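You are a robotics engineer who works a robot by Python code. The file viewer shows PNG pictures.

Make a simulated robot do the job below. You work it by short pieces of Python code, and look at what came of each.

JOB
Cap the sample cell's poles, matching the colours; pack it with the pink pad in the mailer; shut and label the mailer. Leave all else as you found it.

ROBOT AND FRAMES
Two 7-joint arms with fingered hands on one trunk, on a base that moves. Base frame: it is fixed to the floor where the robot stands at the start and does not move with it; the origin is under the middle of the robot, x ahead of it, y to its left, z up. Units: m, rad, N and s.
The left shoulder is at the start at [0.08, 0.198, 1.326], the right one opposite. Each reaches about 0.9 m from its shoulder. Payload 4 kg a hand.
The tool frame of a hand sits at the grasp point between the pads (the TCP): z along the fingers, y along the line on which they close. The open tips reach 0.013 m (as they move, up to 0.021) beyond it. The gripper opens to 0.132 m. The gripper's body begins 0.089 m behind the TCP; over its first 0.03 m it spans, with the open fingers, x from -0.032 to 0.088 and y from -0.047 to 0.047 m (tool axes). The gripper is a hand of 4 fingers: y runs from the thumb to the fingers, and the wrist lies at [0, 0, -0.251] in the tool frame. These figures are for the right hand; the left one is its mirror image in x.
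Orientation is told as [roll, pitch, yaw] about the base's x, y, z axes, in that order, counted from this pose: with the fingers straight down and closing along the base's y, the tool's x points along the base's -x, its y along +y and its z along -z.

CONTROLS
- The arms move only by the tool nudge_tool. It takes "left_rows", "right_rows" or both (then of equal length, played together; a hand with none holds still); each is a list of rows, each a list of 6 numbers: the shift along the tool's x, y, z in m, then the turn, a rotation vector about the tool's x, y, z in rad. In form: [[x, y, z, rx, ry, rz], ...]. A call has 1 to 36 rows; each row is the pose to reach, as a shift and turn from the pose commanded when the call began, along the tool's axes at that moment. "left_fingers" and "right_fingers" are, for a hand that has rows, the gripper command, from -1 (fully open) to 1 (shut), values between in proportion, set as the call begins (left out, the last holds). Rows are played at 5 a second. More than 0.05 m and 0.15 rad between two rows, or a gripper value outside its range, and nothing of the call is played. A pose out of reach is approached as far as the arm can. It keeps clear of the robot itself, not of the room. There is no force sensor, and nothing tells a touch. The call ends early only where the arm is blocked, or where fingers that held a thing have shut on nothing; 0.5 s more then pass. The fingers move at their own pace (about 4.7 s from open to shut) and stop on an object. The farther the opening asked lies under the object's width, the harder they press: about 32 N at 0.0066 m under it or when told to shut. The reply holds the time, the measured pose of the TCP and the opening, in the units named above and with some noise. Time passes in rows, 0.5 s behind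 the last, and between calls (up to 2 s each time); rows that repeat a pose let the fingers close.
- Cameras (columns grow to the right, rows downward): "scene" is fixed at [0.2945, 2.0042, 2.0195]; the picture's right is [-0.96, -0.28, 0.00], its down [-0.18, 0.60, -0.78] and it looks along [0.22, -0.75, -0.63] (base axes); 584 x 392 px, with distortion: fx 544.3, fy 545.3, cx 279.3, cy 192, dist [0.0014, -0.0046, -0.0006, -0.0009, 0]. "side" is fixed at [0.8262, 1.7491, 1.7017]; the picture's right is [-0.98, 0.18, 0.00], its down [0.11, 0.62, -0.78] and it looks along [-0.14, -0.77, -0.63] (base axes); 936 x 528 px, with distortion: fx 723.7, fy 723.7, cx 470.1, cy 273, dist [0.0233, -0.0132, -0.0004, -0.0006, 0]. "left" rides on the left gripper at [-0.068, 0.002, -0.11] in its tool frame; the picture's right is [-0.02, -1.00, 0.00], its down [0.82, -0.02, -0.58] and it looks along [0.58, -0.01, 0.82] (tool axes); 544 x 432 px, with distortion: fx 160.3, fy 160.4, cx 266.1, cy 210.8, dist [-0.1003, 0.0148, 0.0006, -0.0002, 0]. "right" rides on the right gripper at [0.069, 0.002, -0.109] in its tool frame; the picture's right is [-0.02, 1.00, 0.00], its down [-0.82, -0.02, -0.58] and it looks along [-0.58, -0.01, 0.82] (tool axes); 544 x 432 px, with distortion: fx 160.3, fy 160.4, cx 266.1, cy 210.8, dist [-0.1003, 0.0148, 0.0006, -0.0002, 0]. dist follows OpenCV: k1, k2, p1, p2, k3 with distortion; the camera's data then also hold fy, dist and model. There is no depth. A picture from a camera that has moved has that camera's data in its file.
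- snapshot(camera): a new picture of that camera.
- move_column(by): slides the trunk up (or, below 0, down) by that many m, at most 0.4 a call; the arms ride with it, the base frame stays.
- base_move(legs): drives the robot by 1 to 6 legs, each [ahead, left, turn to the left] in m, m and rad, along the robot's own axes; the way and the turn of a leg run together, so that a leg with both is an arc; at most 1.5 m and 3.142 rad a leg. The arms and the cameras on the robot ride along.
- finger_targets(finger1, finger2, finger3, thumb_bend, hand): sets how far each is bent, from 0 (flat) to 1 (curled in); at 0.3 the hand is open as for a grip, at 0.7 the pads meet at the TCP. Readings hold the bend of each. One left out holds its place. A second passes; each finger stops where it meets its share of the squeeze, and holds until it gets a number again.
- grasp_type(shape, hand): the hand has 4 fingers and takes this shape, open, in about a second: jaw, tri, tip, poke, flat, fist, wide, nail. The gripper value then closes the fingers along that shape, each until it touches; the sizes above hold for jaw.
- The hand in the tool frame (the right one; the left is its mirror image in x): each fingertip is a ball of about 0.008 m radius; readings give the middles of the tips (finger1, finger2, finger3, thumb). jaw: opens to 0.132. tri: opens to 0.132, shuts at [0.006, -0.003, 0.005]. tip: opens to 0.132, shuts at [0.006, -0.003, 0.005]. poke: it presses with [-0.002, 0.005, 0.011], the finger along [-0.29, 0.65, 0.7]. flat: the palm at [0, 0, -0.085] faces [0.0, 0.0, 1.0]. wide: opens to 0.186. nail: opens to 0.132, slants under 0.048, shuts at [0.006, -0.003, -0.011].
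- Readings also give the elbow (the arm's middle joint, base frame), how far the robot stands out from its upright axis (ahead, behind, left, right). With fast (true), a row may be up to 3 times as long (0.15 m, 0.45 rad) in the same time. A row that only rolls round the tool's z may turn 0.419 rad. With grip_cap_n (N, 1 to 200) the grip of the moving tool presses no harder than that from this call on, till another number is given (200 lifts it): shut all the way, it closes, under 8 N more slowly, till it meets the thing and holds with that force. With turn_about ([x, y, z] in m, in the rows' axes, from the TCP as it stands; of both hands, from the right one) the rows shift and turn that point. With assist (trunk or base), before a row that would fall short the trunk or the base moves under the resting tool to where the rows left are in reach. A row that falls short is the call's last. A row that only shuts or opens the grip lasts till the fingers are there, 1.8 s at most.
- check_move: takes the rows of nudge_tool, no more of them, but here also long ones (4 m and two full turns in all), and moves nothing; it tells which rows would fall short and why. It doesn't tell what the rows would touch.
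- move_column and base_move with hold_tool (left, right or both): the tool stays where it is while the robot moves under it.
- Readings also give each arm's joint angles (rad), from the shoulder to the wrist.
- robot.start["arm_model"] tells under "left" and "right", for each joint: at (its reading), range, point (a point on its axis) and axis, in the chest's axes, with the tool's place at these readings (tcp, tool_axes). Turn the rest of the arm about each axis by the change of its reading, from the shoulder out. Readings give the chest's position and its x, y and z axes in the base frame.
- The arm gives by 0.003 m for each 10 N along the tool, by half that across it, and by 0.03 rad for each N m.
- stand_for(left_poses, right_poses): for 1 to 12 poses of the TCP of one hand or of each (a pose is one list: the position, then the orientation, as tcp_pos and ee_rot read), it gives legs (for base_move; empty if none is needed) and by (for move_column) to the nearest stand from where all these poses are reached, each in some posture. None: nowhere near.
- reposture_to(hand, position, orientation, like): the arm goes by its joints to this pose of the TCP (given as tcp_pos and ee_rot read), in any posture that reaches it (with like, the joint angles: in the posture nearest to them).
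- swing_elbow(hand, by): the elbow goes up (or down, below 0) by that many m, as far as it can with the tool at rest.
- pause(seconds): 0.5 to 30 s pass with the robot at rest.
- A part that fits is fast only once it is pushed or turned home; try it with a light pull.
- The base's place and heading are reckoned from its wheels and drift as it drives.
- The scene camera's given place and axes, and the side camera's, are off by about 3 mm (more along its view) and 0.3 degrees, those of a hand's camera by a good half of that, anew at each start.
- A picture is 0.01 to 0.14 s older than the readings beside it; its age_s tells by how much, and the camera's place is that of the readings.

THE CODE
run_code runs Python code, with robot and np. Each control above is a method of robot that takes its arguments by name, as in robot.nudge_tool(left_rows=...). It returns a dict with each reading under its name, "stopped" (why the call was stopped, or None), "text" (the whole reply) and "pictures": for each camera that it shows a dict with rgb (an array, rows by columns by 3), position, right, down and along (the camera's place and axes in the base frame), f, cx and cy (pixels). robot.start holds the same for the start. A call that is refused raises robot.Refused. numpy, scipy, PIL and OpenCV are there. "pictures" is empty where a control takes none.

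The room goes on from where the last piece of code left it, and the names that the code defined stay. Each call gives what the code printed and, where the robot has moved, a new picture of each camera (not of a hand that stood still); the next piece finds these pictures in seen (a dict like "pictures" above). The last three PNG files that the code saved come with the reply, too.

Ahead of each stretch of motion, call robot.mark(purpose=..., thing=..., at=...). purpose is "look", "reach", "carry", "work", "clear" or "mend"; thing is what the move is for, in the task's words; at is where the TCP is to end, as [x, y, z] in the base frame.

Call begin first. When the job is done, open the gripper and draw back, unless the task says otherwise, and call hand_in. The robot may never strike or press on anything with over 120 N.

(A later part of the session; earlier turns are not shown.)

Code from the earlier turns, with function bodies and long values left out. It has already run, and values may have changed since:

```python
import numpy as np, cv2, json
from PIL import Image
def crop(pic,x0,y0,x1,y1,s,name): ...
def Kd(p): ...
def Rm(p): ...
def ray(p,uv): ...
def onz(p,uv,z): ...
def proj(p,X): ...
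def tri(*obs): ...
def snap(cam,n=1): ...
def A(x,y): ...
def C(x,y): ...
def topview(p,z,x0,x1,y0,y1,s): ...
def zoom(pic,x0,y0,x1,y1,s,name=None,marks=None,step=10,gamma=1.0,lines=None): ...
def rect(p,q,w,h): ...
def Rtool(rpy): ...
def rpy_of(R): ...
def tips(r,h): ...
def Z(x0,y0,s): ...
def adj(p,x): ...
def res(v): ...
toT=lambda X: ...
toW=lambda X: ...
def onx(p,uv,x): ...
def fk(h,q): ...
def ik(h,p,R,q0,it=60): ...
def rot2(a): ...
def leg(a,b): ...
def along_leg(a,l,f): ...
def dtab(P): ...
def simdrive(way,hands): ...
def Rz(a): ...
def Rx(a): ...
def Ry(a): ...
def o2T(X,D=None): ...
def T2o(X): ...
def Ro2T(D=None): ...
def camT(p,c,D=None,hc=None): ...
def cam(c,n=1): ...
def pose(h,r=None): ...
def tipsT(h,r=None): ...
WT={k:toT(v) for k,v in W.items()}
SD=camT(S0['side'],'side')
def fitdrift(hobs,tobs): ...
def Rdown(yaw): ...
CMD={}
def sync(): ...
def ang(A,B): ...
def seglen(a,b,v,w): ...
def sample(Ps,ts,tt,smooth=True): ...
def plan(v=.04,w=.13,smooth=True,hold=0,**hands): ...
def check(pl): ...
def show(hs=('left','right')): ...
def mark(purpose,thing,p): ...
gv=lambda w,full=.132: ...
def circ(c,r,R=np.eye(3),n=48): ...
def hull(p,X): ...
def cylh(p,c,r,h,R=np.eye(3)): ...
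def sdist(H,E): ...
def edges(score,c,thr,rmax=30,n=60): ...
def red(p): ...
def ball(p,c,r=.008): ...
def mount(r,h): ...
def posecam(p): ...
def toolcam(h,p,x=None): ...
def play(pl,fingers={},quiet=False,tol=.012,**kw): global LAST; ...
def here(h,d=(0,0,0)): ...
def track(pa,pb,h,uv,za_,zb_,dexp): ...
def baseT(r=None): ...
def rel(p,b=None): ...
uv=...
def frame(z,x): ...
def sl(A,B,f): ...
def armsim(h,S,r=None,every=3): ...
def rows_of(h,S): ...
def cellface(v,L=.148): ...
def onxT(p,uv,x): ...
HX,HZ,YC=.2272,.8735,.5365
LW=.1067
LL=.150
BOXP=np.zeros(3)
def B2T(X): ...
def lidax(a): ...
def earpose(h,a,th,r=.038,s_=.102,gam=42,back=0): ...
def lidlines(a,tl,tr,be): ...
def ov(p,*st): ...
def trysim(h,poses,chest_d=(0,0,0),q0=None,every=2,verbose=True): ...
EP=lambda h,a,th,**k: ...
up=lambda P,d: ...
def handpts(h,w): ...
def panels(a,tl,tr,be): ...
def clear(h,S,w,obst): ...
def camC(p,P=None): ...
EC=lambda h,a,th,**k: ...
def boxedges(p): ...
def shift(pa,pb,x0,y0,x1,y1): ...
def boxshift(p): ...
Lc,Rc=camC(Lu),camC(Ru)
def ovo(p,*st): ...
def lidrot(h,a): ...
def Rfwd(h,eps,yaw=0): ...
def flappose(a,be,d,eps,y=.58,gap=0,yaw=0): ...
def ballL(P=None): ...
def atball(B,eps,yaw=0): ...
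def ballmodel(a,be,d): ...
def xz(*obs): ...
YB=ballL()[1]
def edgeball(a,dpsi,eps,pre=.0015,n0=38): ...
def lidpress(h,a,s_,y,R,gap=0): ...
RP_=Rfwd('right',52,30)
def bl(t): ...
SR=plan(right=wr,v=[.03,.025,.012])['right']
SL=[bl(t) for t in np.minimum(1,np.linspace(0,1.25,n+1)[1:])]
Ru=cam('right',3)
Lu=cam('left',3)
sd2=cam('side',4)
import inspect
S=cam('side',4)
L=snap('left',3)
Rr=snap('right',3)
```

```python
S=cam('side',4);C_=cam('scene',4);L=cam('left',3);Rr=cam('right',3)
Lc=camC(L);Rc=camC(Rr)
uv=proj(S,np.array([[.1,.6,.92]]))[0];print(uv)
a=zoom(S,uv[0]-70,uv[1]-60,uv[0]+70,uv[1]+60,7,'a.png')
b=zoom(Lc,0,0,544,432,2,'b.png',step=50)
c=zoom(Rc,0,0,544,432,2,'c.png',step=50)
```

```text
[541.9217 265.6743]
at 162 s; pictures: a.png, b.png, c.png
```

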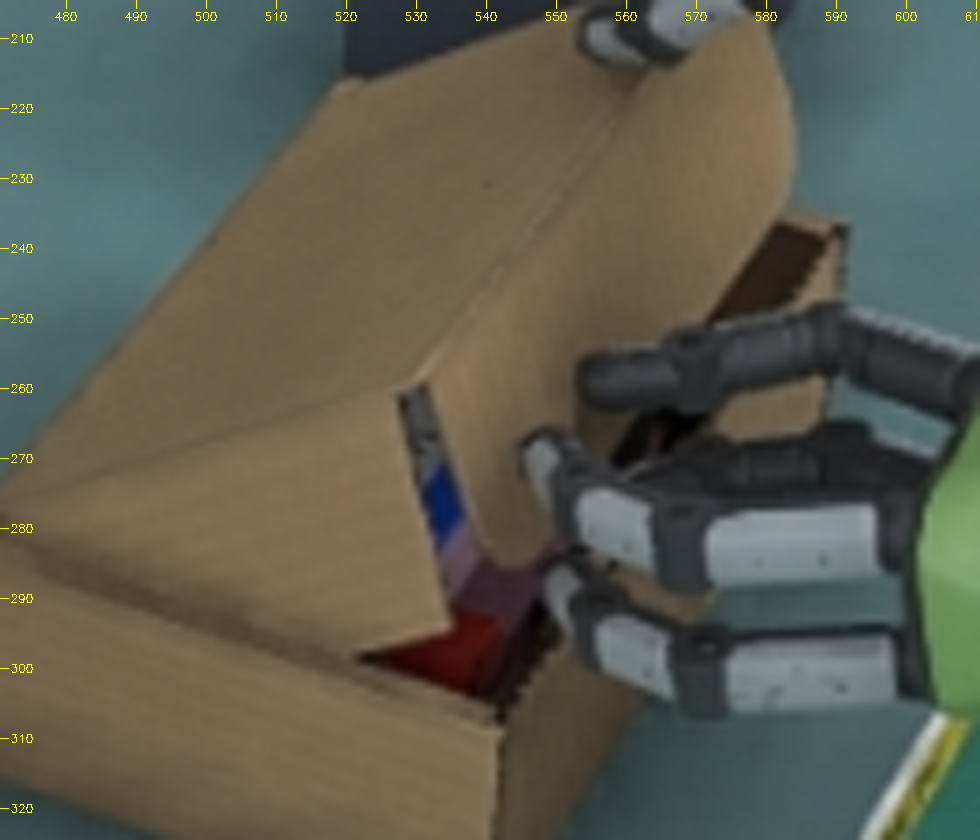

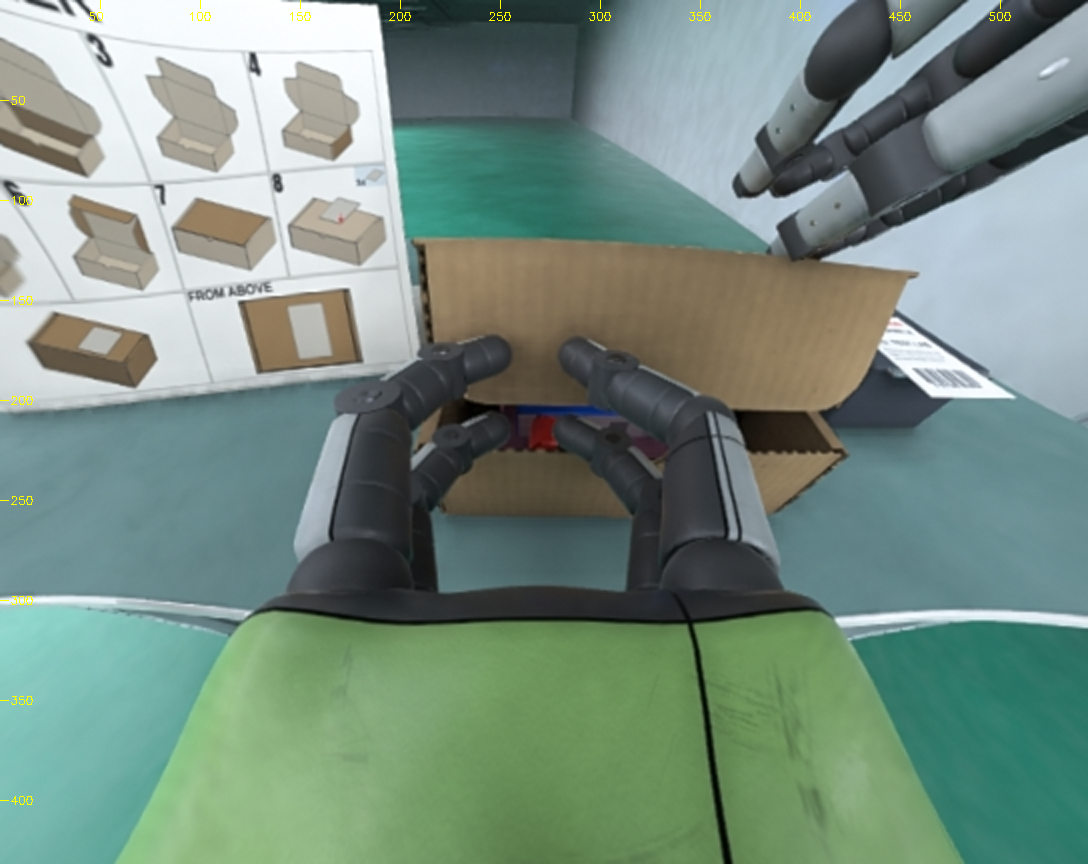

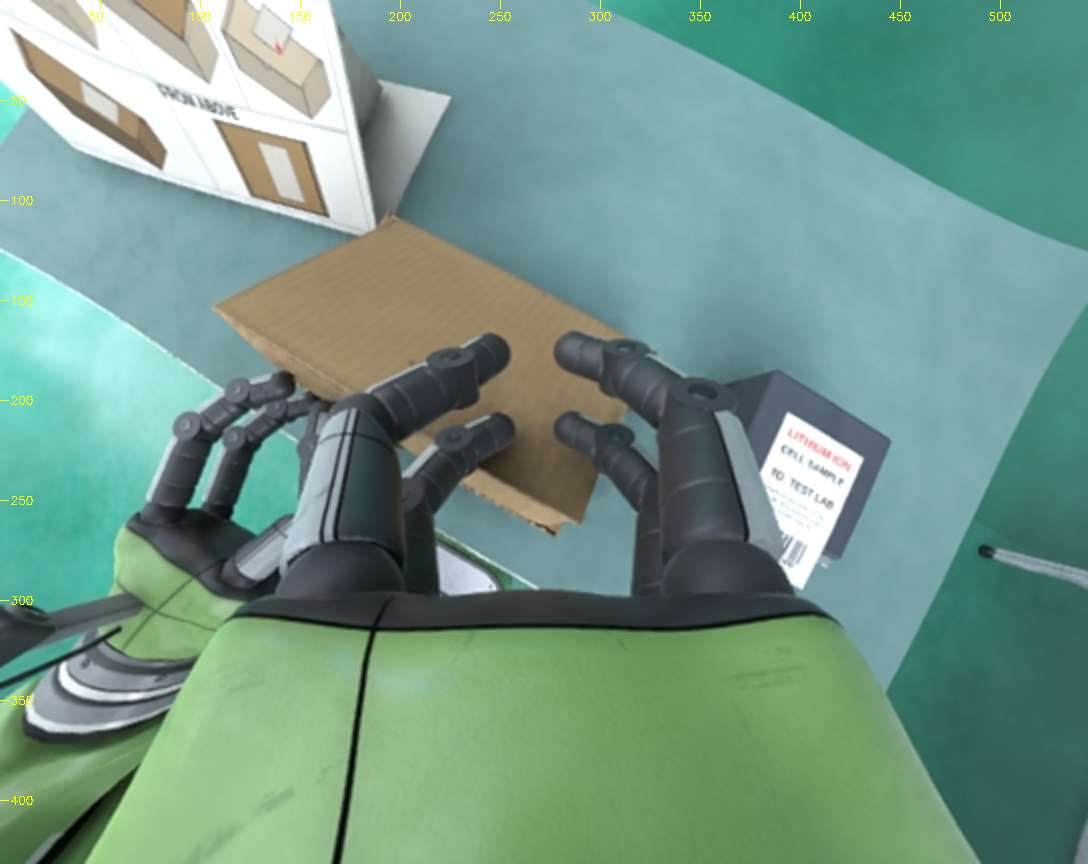

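```python
st=(36,90,90,103)
a=zoom(S,470,190,610,330,7,'a.png',lines=ov(S,*st))
b=zoom(Lc,180,100,480,280,4,'b.png',step=20,lines=ov(Lc,*st))
uv=proj(C_,np.array([[.1,.55,.92]]))[0]
c=zoom(C_,uv[0]-50,uv[1]-40,uv[0]+50,uv[1]+40,9,'c.png',lines=ov(C_,*st))
print(tipsT('left'),tipsT('right'))
for al,be in[(36,100),(36,103),(36,106),(33,103),(30,103),(27,103),(25,103),(22,103)]:
    l=lidlines(al,90,90,be)[3];print(al,be,l[0][[0,2]],l[3][[0,2]])
```

```text
[[0.0776 0.6154 0.9289]
 [0.0692 0.616  0.8939]
 [0.0692 0.582  0.8942]
 [0.0779 0.582  0.9296]] [[0.1613 0.4697 0.9823]
 [0.1362 0.4543 0.9606]
 [0.1199 0.4829 0.9612]
 [0.1445 0.4969 0.9836]]
36 100 [0.1036 0.9617] [0.0746 0.9023]
36 103 [0.1036 0.9617] [0.0777 0.9009]
36 106 [0.1036 0.9617] [0.0809 0.8996]
33 103 [0.0991 0.9552] [0.0765 0.8932]
30 103 [0.095  0.9485] [0.0756 0.8854]
27 103 [0.0913 0.9416] [0.0752 0.8776]
25 103 [0.089  0.9369] [0.0752 0.8723]
22 103 [0.0858 0.9297] [0.0754 0.8645]
at 162 s; pictures: a.png, b.png, c.png
```

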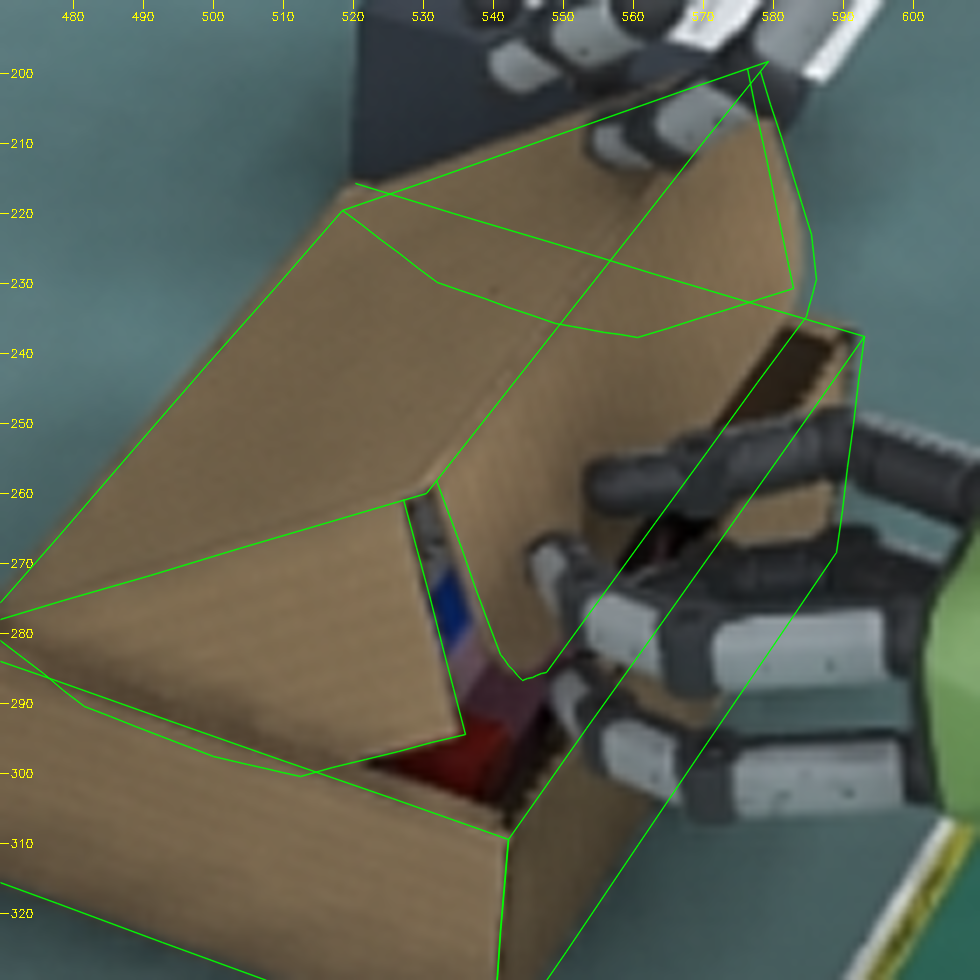

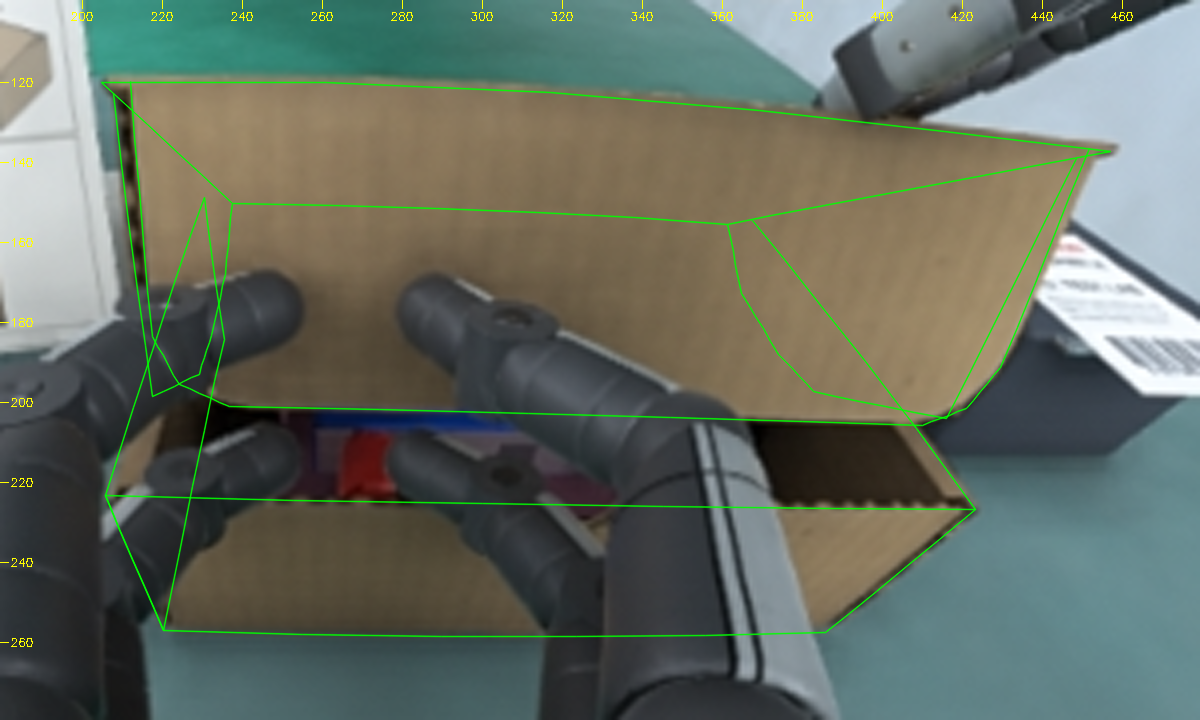

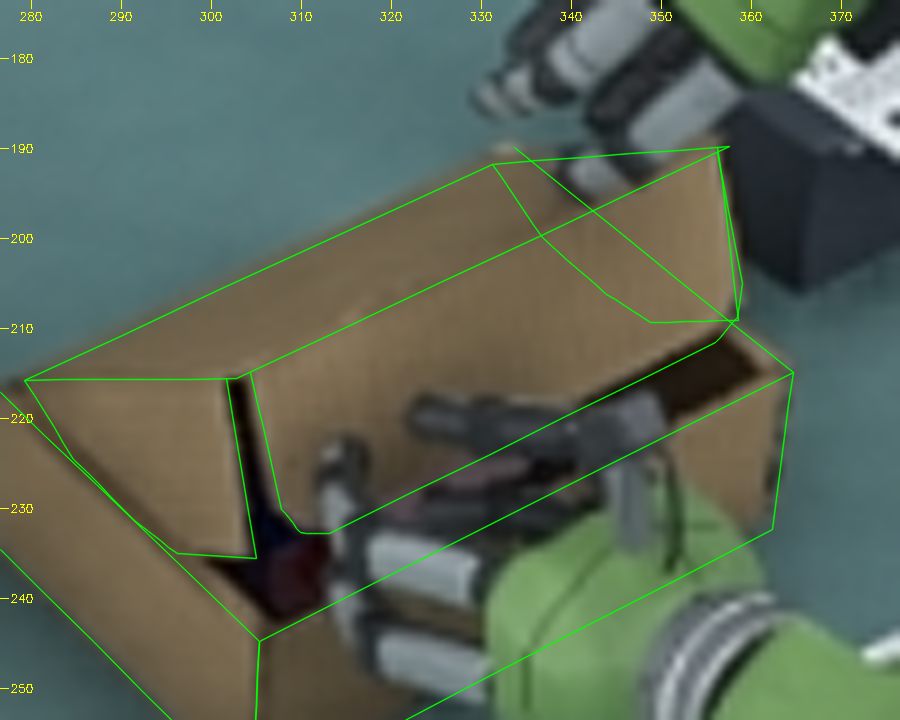

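```python
def flapball(a,be,s_,eps,gap=0):
    u,n=lidax(a);H=B2T(np.array([HX,YC,HZ])+u*LL)
    b=np.radians(be);f=u*np.cos(b)+n*np.sin(b);o=u*np.sin(b)-n*np.cos(b)
    B=H+f*s_+o*(.0095+gap);B[1]=YB
    R=Rfwd('left',eps,0);return B-R@[-.018,0,.005],R
print(flapball(36.2,103.2,.041,13)[0],CMD['left'][0])
als=np.linspace(36.2,22,9)[1:]
bes=np.interp(-als,[-36.2,-32,-25,-22],[103.2,105.7,105.7,103.5])
ss=np.interp(-als,[-36.2,-27,-22],[.041,.038,.032])
es=np.interp(-als,[-36.2,-27,-22],[13,24,26])
SL2=[flapball(*x) for x in zip(als,bes,ss,es)]
SR2=[lidpress('right',a-.7,.135,.48,RP_) for a in als]
for a,P in zip(als,SL2): print(round(a,1),np.round(P[0]+P[1]@[-.018,0,.005],4),np.round(ballL(P),4))
pl={'left':SL2,'right':SR2}
print(check(pl)['text'])
# hand-to-hand clearance
def hh(Pl,Pr,wl=.018,wr=.018):
    A=handpts('left',wl);B=handpts('right',wr)
    a=Pl[0]+A[:,:3]@Pl[1].T;b=Pr[0]+B[:,:3]@Pr[1].T
    return (np.linalg.norm(a[:,None]-b[None],axis=2)-A[:,3][:,None]-B[:,3][None]).min()
print([round(hh(a,b),3) for a,b in zip(SL2,SR2)])
trysim('left',SL2);trysim('right',SR2);
```

```text
[0.0698 0.5966 0.9116] [0.0697 0.5966 0.9112]
34.4 [0.0779 0.5966 0.9236] [0.0685 0.5966 0.8889]
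32.7 [0.0773 0.5966 0.9192] [0.0666 0.5966 0.8848]
30.9 [0.0763 0.5966 0.9151] [0.0644 0.5966 0.8811]
29.1 [0.0752 0.5966 0.911 ] [0.062  0.5966 0.8775]
27.3 [0.0743 0.5966 0.9069] [0.0598 0.5966 0.874 ]
25.6 [0.0736 0.5966 0.9041] [0.0586 0.5966 0.8714]
23.8 [0.0725 0.5966 0.9017] [0.0571 0.5966 0.8692]
22.0 [0.0713 0.5966 0.8994] [0.0555 0.5966 0.8671]
check 8 every row is in reach
left fingertips at the last pose, as now bent (base frame): [[0.53, 0.87, 0.899], [0.519, 0.881, 0.867], [0.496, 0.856, 0.867], [0.508, 0.845, 0.9]]
right fingertips at the last pose, as now bent (base frame): [[0.487, 0.713, 0.955], [0.459, 0.717, 0.933], [0.466, 0.75, 0.933], [0.494, 0.744, 0.955]]
every row is in reach
left fingertips at the last pose, as now bent (base frame): [[0.53, 0.87, 0.899], [0.519, 0.881, 0.867], [0.496, 0.856, 0.867], [0.508, 0.845, 0.9]]
right fingertips at the last pose, as now bent (base frame): [[0.487, 0.713, 0.955], [0.459, 0.717, 0.933], [0.466, 0.75, 0.933], [0.494, 0.744, 0.955]]
[np.float64(0.071), np.float64(0.069), np.float64(0.068), np.float64(0.067), np.float64(0.065), np.float64(0.064), np.float64(0.062), np.float64(0.061)]
left 0 [-0.52 -0.61  0.73  1.78 -0.5  -0.92  2.54] 0.0 [-0.43  0.75  0.91]
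left 2 [-0.51 -0.62  0.78  1.77 -0.39 -1.    2.49] 0.0 [-0.43  0.74  0.91]
left 4 [-0.5  -0.62  0.82  1.76 -0.29 -1.09  2.46] 0.0 [-0.43  0.74  0.91]
left 6 [-0.5  -0.63  0.83  1.75 -0.26 -1.12  2.46] 0.0 [-0.43  0.74  0.91]
left 7 [-0.5  -0.63  0.83  1.75 -0.25 -1.14  2.46] 0.0 [-0.43  0.74  0.91]
right 0 [-0.16 -0.17  1.4   0.98  0.84 -1.91  1.9 ] 0.0 [-0.26  0.35  1.02]
right 2 [-0.16 -0.21  1.4   1.    0.83 -1.9   1.89] 0.0 [-0.27  0.35  1.01]
right 4 [-0.17 -0.23  1.39  1.03  0.82 -1.89  1.88] 0.0 [-0.27  0.35  1.01]
right 6 [-0.17 -0.26  1.39  1.05  0.82 -1.87  1.87] 0.0 [-0.28  0.35  1.01]
right 7 [-0.17 -0.27  1.39  1.06  0.81 -1.87  1.87] 0.0 [-0.28  0.35  1.  ]
at 162 s; pictures: scene, side
```

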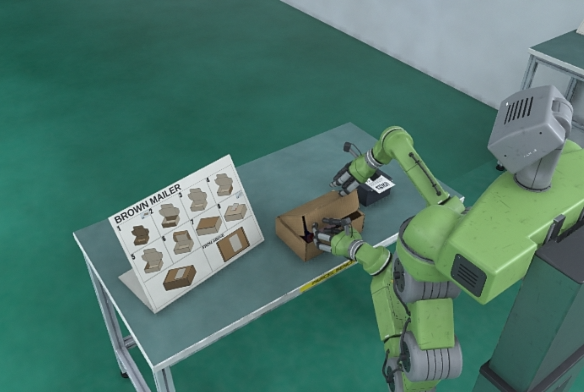

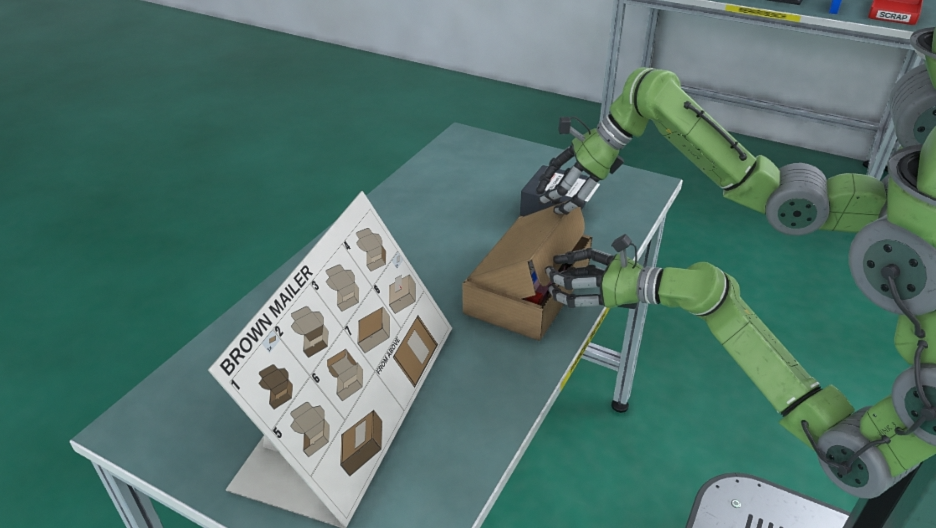

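```python
es=np.interp(-als,[-36.2,-31,-27,-22],[13,25,28,28])
SL2=[flapball(*x) for x in zip(als,bes,ss,es)]
print([round(np.hypot(ballL(P)[0]-.070,max(0,ballL(P)[2]-.877))-.008,4) for P in SL2],[round(float(hh(a,b)),3) for a,b in zip(SL2,SR2)])
pl={'left':SL2,'right':SR2}
assert 'every row' in check(pl)['text']
mark('work','mailer lid: tuck the front flap in',SR2[-1][0])
r=play(pl)
S=cam('side',4);L=cam('left',3);Lc=camC(L)
st=(22,90,90,103.5)
a=zoom(S,470,190,610,330,7,'a.png',lines=ov(S,*st))
b=zoom(Lc,160,80,480,280,4,'b.png',step=20)
a=zoom(S,470,190,610,330,7,'c.png')
print(boxshift(S))
```

```text
[np.float64(0.0045), np.float64(0.0024), np.float64(0.0025), np.float64(0.0029), np.float64(0.0045), np.float64(0.0053), np.float64(0.0064), np.float64(0.0076)] [0.07, 0.067, 0.065, 0.064, 0.063, 0.062, 0.061, 0.06]
check 8 every row is in reach
left fingertips at the last pose, as now bent (base frame): [[0.53, 0.87, 0.899], [0.518, 0.882, 0.867], [0.495, 0.857, 0.867], [0.508, 0.845, 0.9]]
right fingertips at the last pose, as now bent (base frame): [[0.487, 0.713, 0.955], [0.459, 0.717, 0.933], [0.466, 0.75, 0.933], [0.494, 0.744, 0.955]]
left t 164.5 p [0.0574 0.5994 0.8842] err mm [-1.   2.8 -1.7] rot err [-0.003  0.003 -0.004] w 0.0191 q [-0.494, -0.641, 0.86, 1.752, -0.188, -1.187, 2.436] elbow [-0.4249  0.7377  0.9176]
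right t 164.5 p [0.1207 0.4746 0.9494] err mm [0.5 1.6 1.6] rot err [ 0.    -0.001 -0.   ] w 0.0174 q [-0.169, -0.276, 1.393, 1.054, 0.812, -1.868, 1.873] elbow [-0.2834  0.3512  1.0069]
BL 1.0 [0.691  0.5161] [-1.8  0.6 -0. ]
FL 0.998 [0.6836 0.2684] [-1.3  0.   0. ]
FR 0.814 [ 0.6985 -1.5706] [ 0.7 -5.5  0. ]
None
at 164 s; pictures: scene, right, left, side, a.png, b.png, c.png
```

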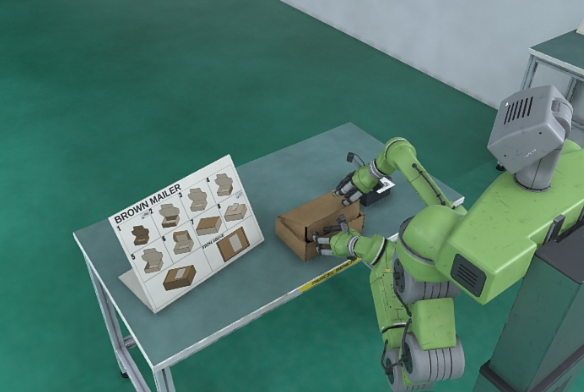

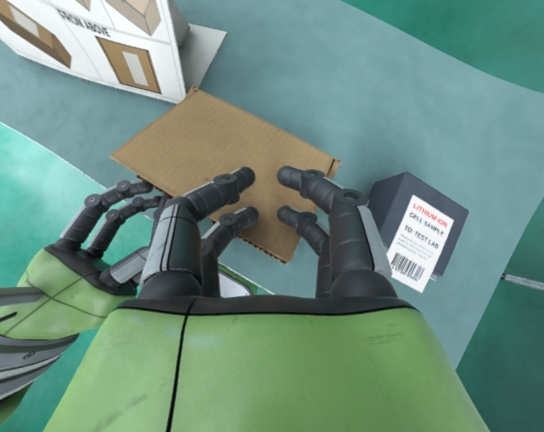

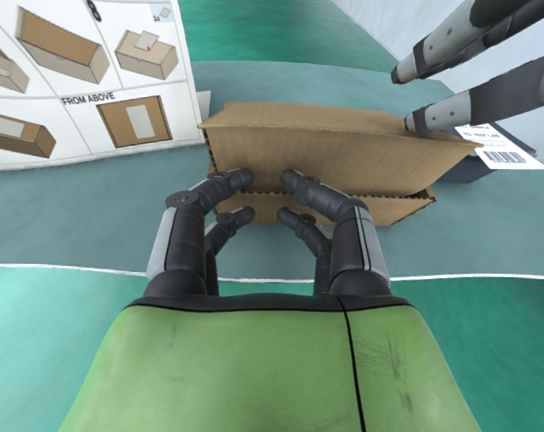

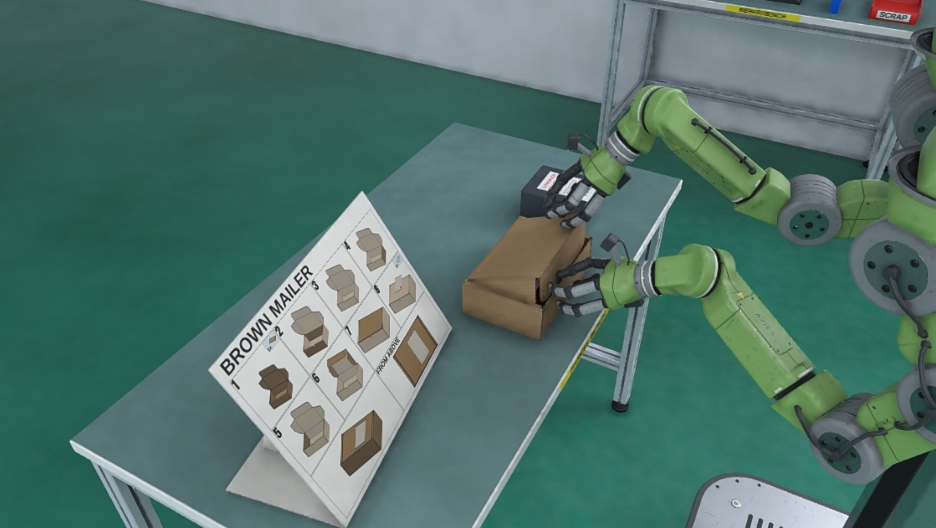

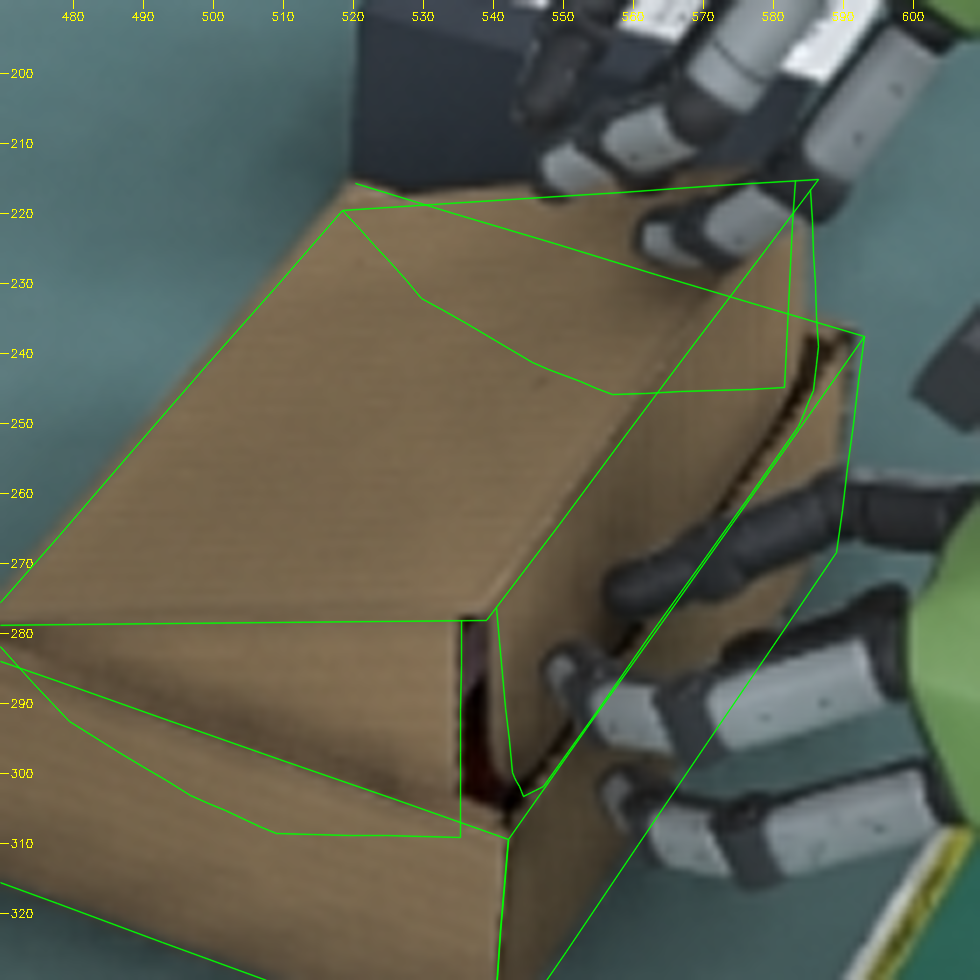

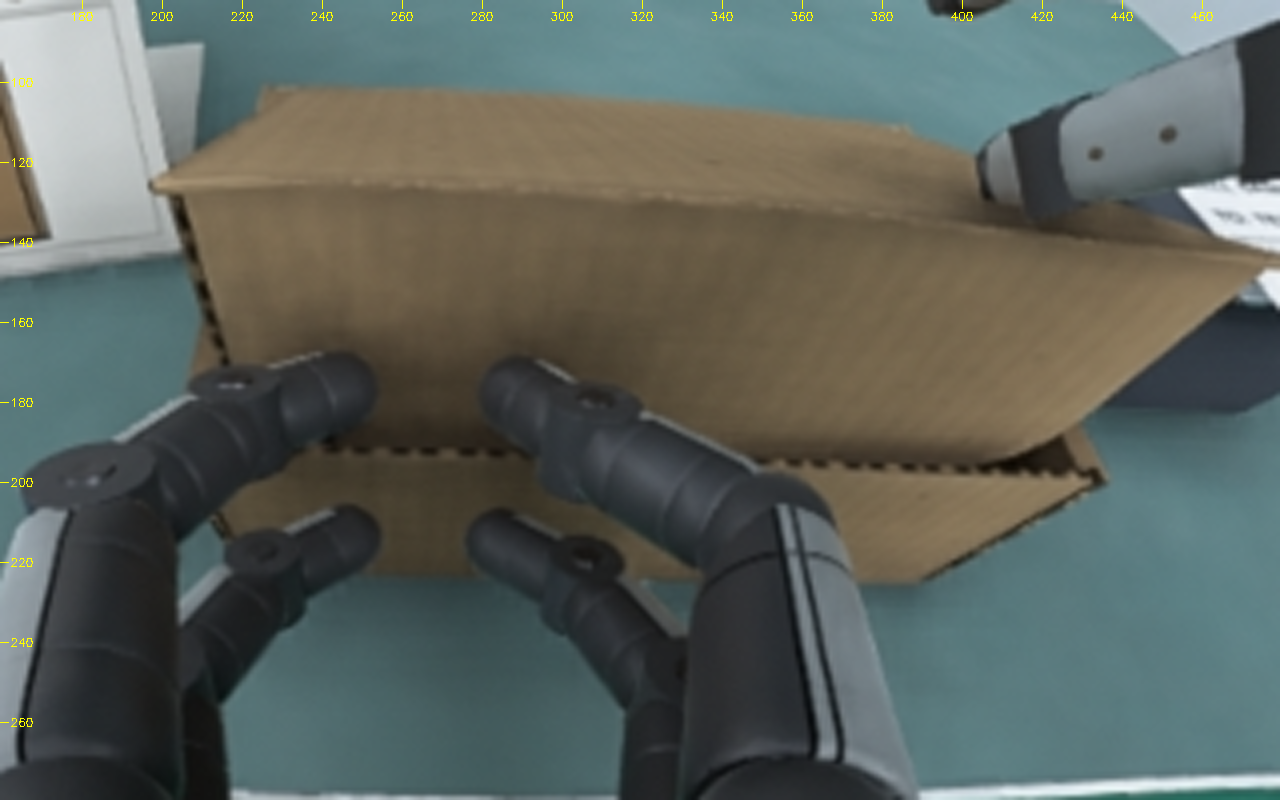

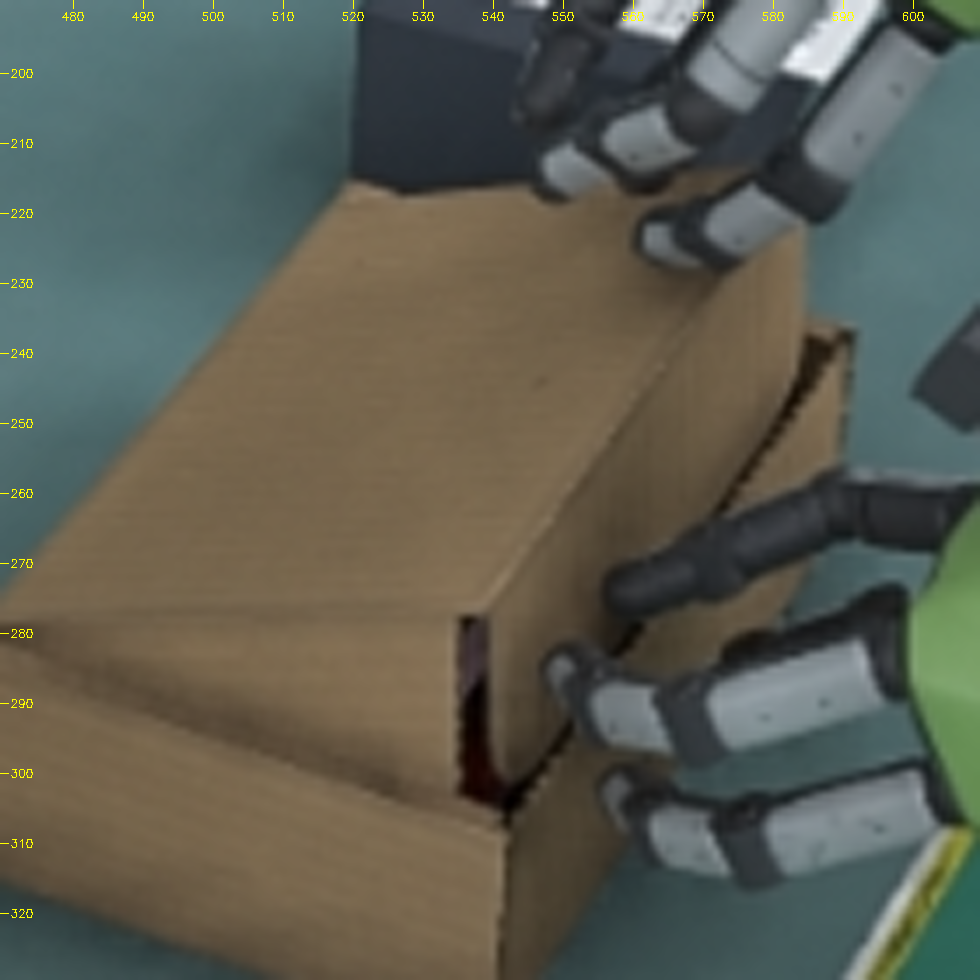

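```python
als=np.r_[np.linspace(21.3,2,9)[1:],.6,-.3]
SR3=[lidpress('right',a,.135,.48,RP_) for a in als]
p0,R0=CMD['left']
pl=plan(left=[(p0+[-.014,0,.003],R0),(p0+[-.022,.008,.036],Rfwd('left',36,-8))],v=.006,w=.04)
SL3=pl['left'];print(len(SL3),len(SR3))
while len(SL3)<len(SR3): SL3.append(SL3[-1])
while len(SR3)<len(SL3): SR3.append(SR3[-1])
print([round(float(hh(a,b)),3) for a,b in zip(SL3,SR3)])
print([clear('left',[P],.018,np.vstack(panels(a+1,90,90,90+a*.6)))[0] for P,a in zip(SL3,als)])
print([clear('right',[P],.018,np.vstack(panels(a,90,90,90+a*.6)[4:]))[0] for P,a in zip(SR3,als)])
pl={'left':SL3,'right':SR3}
assert 'every row' in check(pl)['text']
print(LW,HZ,BOXP,SR3[-1][0])
```

```text
9 10
[0.058, 0.057, 0.055, 0.053, 0.053, 0.054, 0.057, 0.057, 0.059, 0.026]
[np.int64(7), np.int64(12), np.int64(14), np.int64(15), np.int64(17), np.int64(22), np.int64(31), np.int64(36), np.int64(41), np.int64(41)]
[np.int64(52), np.int64(46), np.int64(41), np.int64(35), np.int64(30), np.int64(25), np.int64(20), np.int64(16), np.int64(13), np.int64(1)]
check 10 every row is in reach
left fingertips at the last pose, as now bent (base frame): [[0.522, 0.888, 0.933], [0.507, 0.903, 0.904], [0.481, 0.881, 0.904], [0.494, 0.865, 0.933]]
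right fingertips at the last pose, as now bent (base frame): [[0.484, 0.753, 0.906], [0.456, 0.758, 0.884], [0.462, 0.789, 0.884], [0.49, 0.784, 0.906]]
0.1067 0.8735 [-0.0027  0.0013 -0.004 ] [0.0907 0.5011 0.8988]
at 164 s; pictures: scene, side
```

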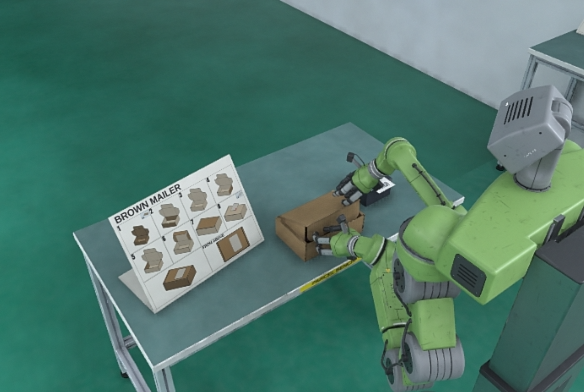

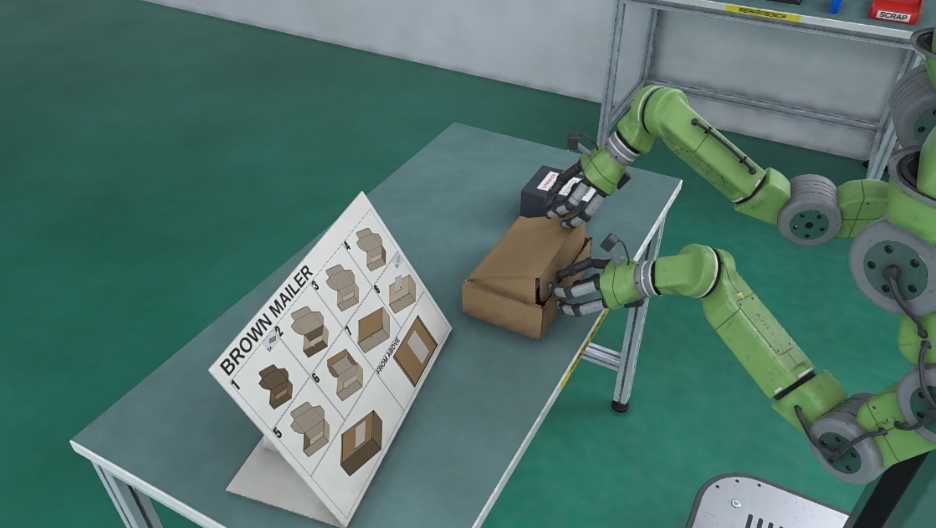

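```python
def lidpress(h,a,s_,y,R,gap=0):
    u,n=lidax(a);sg=1 if h=='right' else -1
    P=B2T(np.array([HX,y,HZ])+u*s_);low=np.array([[-sg*.018,.0162,.005],[-sg*.018,-.0162,.005]])@R.T
    k=np.argmax(low@lidax(max(a,1))[1]);return P-n*(.003+.008+gap)-low[k],R
als=np.r_[np.linspace(21.3,1.8,9)[1:],.3,-.7]
SR3=[lidpress('right',a,.135,.48,RP_) for a in als]
print(np.round([P[0] for P in SR3],4))
pl={'left':SL3,'right':SR3}
mark('work','mailer lid: press it shut',SR3[-1][0])
r=play(pl)
S=cam('side',4);L=cam('left',3);Lc=camC(L);Rr=cam('right',3)
st=(0,90,90,90)
a=zoom(S,455,200,610,345,7,'a.png')
b=zoom(Lc,120,80,480,280,4,'b.png',step=20)
c=zoom(Rr,100,60,400,300,4,'c.png',step=20)
boxshift(S);print(tipsT('right'))
```

```text
[[0.1178 0.473  0.9426]
 [0.1156 0.473  0.9372]
 [0.1137 0.473  0.9318]
 [0.1119 0.473  0.9263]
 [0.1104 0.473  0.9208]
 [0.1092 0.4731 0.9151]
 [0.1082 0.4731 0.9095]
 [0.1074 0.4731 0.9038]
 [0.1071 0.4731 0.9002]
 [0.1069 0.4731 0.8979]]
left t 167.0 p [0.0356 0.6065 0.922 ] err mm [-0.8  1.9  0.1] rot err [-0.    -0.002 -0.005] w 0.0181 q [-0.37, -0.731, 1.042, 1.833, 0.218, -1.442, 2.189] elbow [-0.4234  0.7373  0.9356]
right t 167.0 p [0.1069 0.475  0.8987] err mm [0.1 2.  0.8] rot err [-0.002  0.004  0.004] w 0.0172 q [-0.176, -0.38, 1.321, 1.133, 0.747, -1.74, 1.796] elbow [-0.3063  0.3476  0.9845]
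BL 1.0 [0.6782 0.5271] [-1.8  0.7  0. ]
FL 0.999 [0.7405 0.2561] [-1.4 -0.   0. ]
FR 0.637 [-0.0968 -0.5857] [ 0.9 -1.7  0. ]
[[0.1303 0.47   0.9052]
 [0.1049 0.456  0.8834]
 [0.0898 0.4846 0.8826]
 [0.1133 0.4972 0.9066]]
at 167 s; pictures: scene, right, left, side, a.png, b.png, c.png
```

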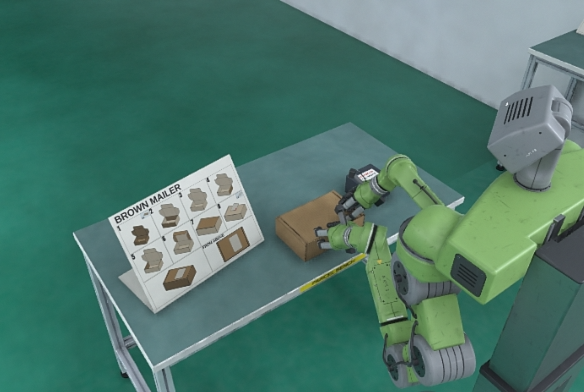

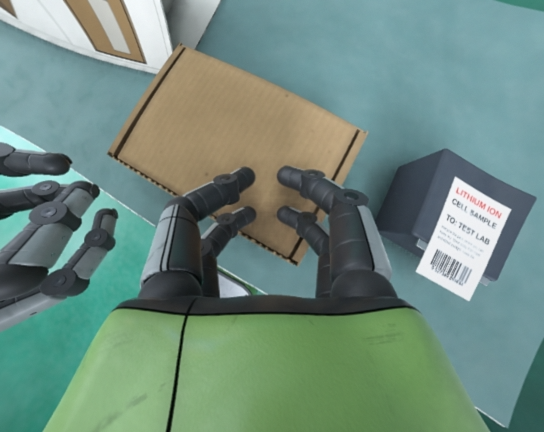

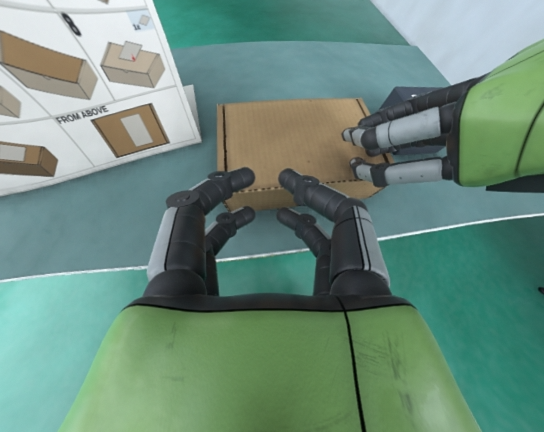

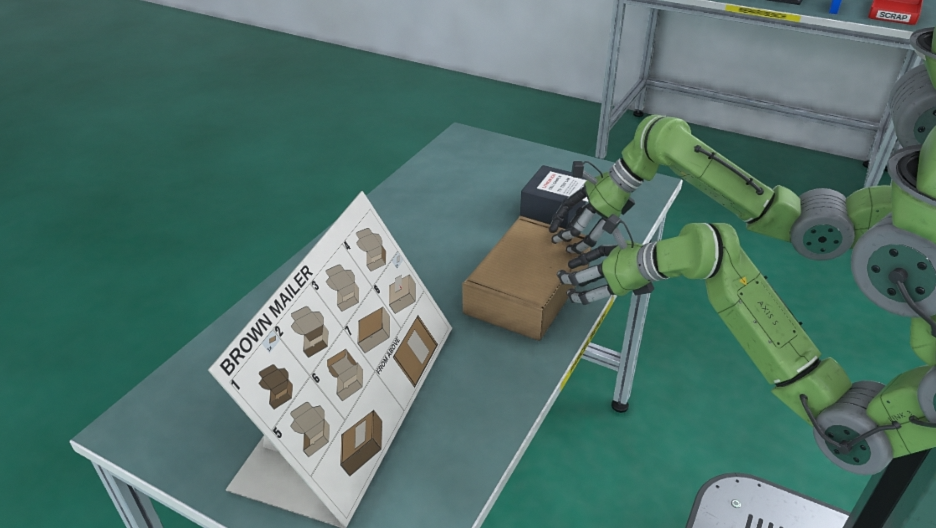

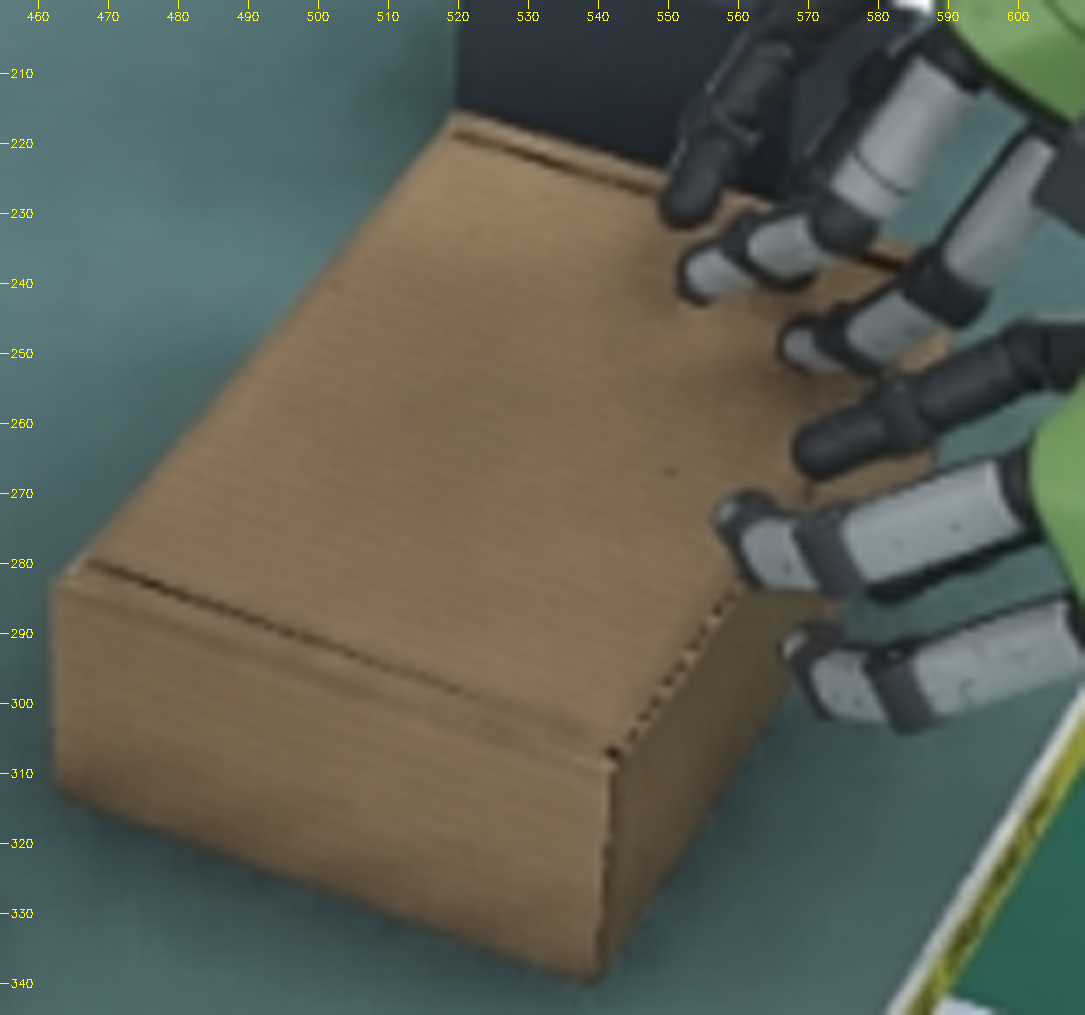

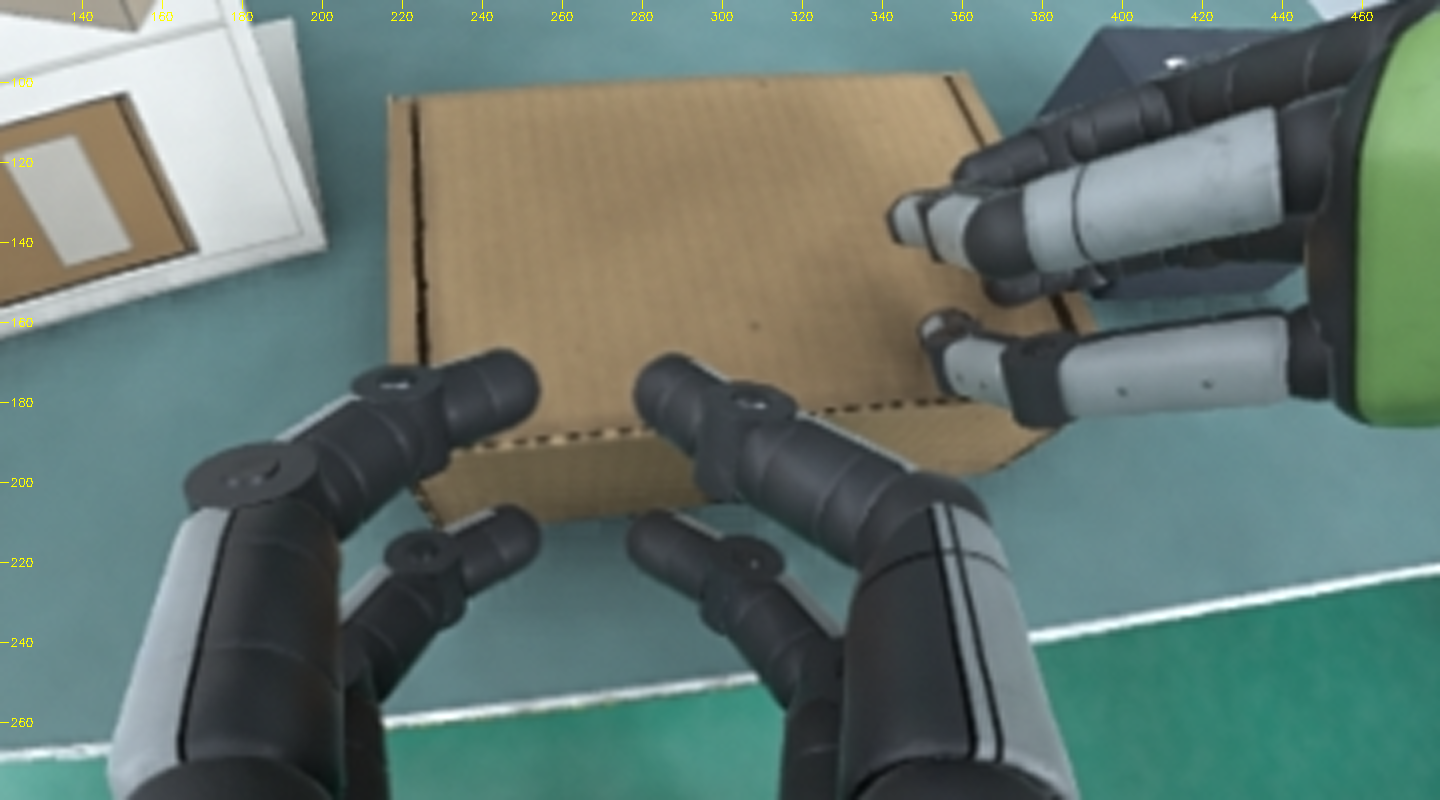

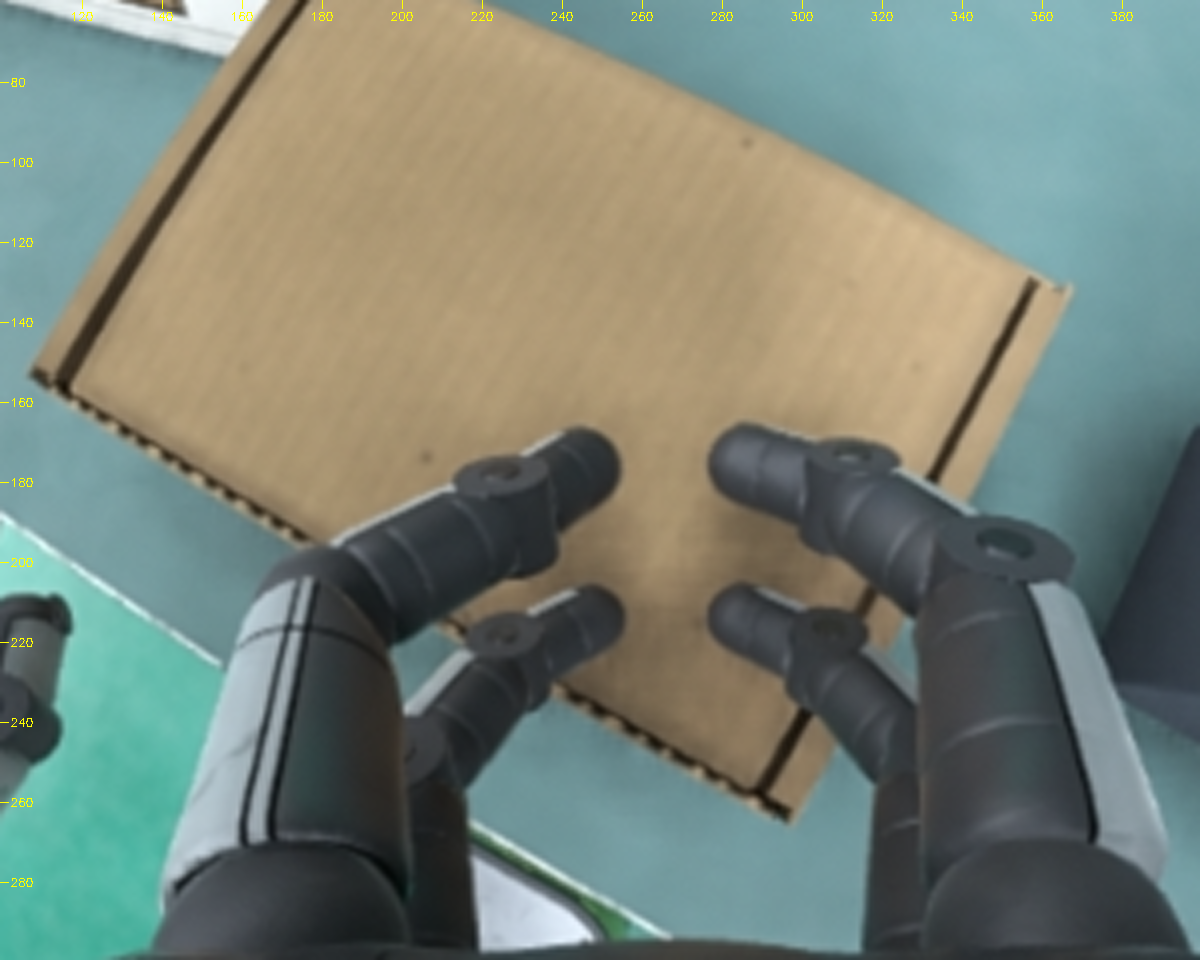

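```python
Rr=cam('right',6);Rc=camC(Rr);R_shut=Rr;S_shut=S;L_shut=L
LAB=np.array([WT[k] for k in('lab_FL','lab_FR','lab_BR','lab_BL')]);print(LAB)
c=zoom(Rr,370,140,544,310,6,'c.png',step=20,gamma=.7,marks=proj(Rr,LAB))
uv=proj(SD,LAB).mean(0) if 'position' in SD else None;print(uv)
a=zoom(SD,uv[0]-60,uv[1]-35,uv[0]+50,uv[1]+55,10,'a.png',gamma=.7)
b=zoom(L,0,20,210,200,6,'b.png',step=20)
```

```text
[[0.1263 0.3054 0.8742]
 [0.1282 0.2283 0.8751]
 [0.2434 0.2316 0.8756]
 [0.2413 0.3082 0.8757]]
[568.3663 185.9083]
at 167 s; pictures: c.png, a.png, b.png
```

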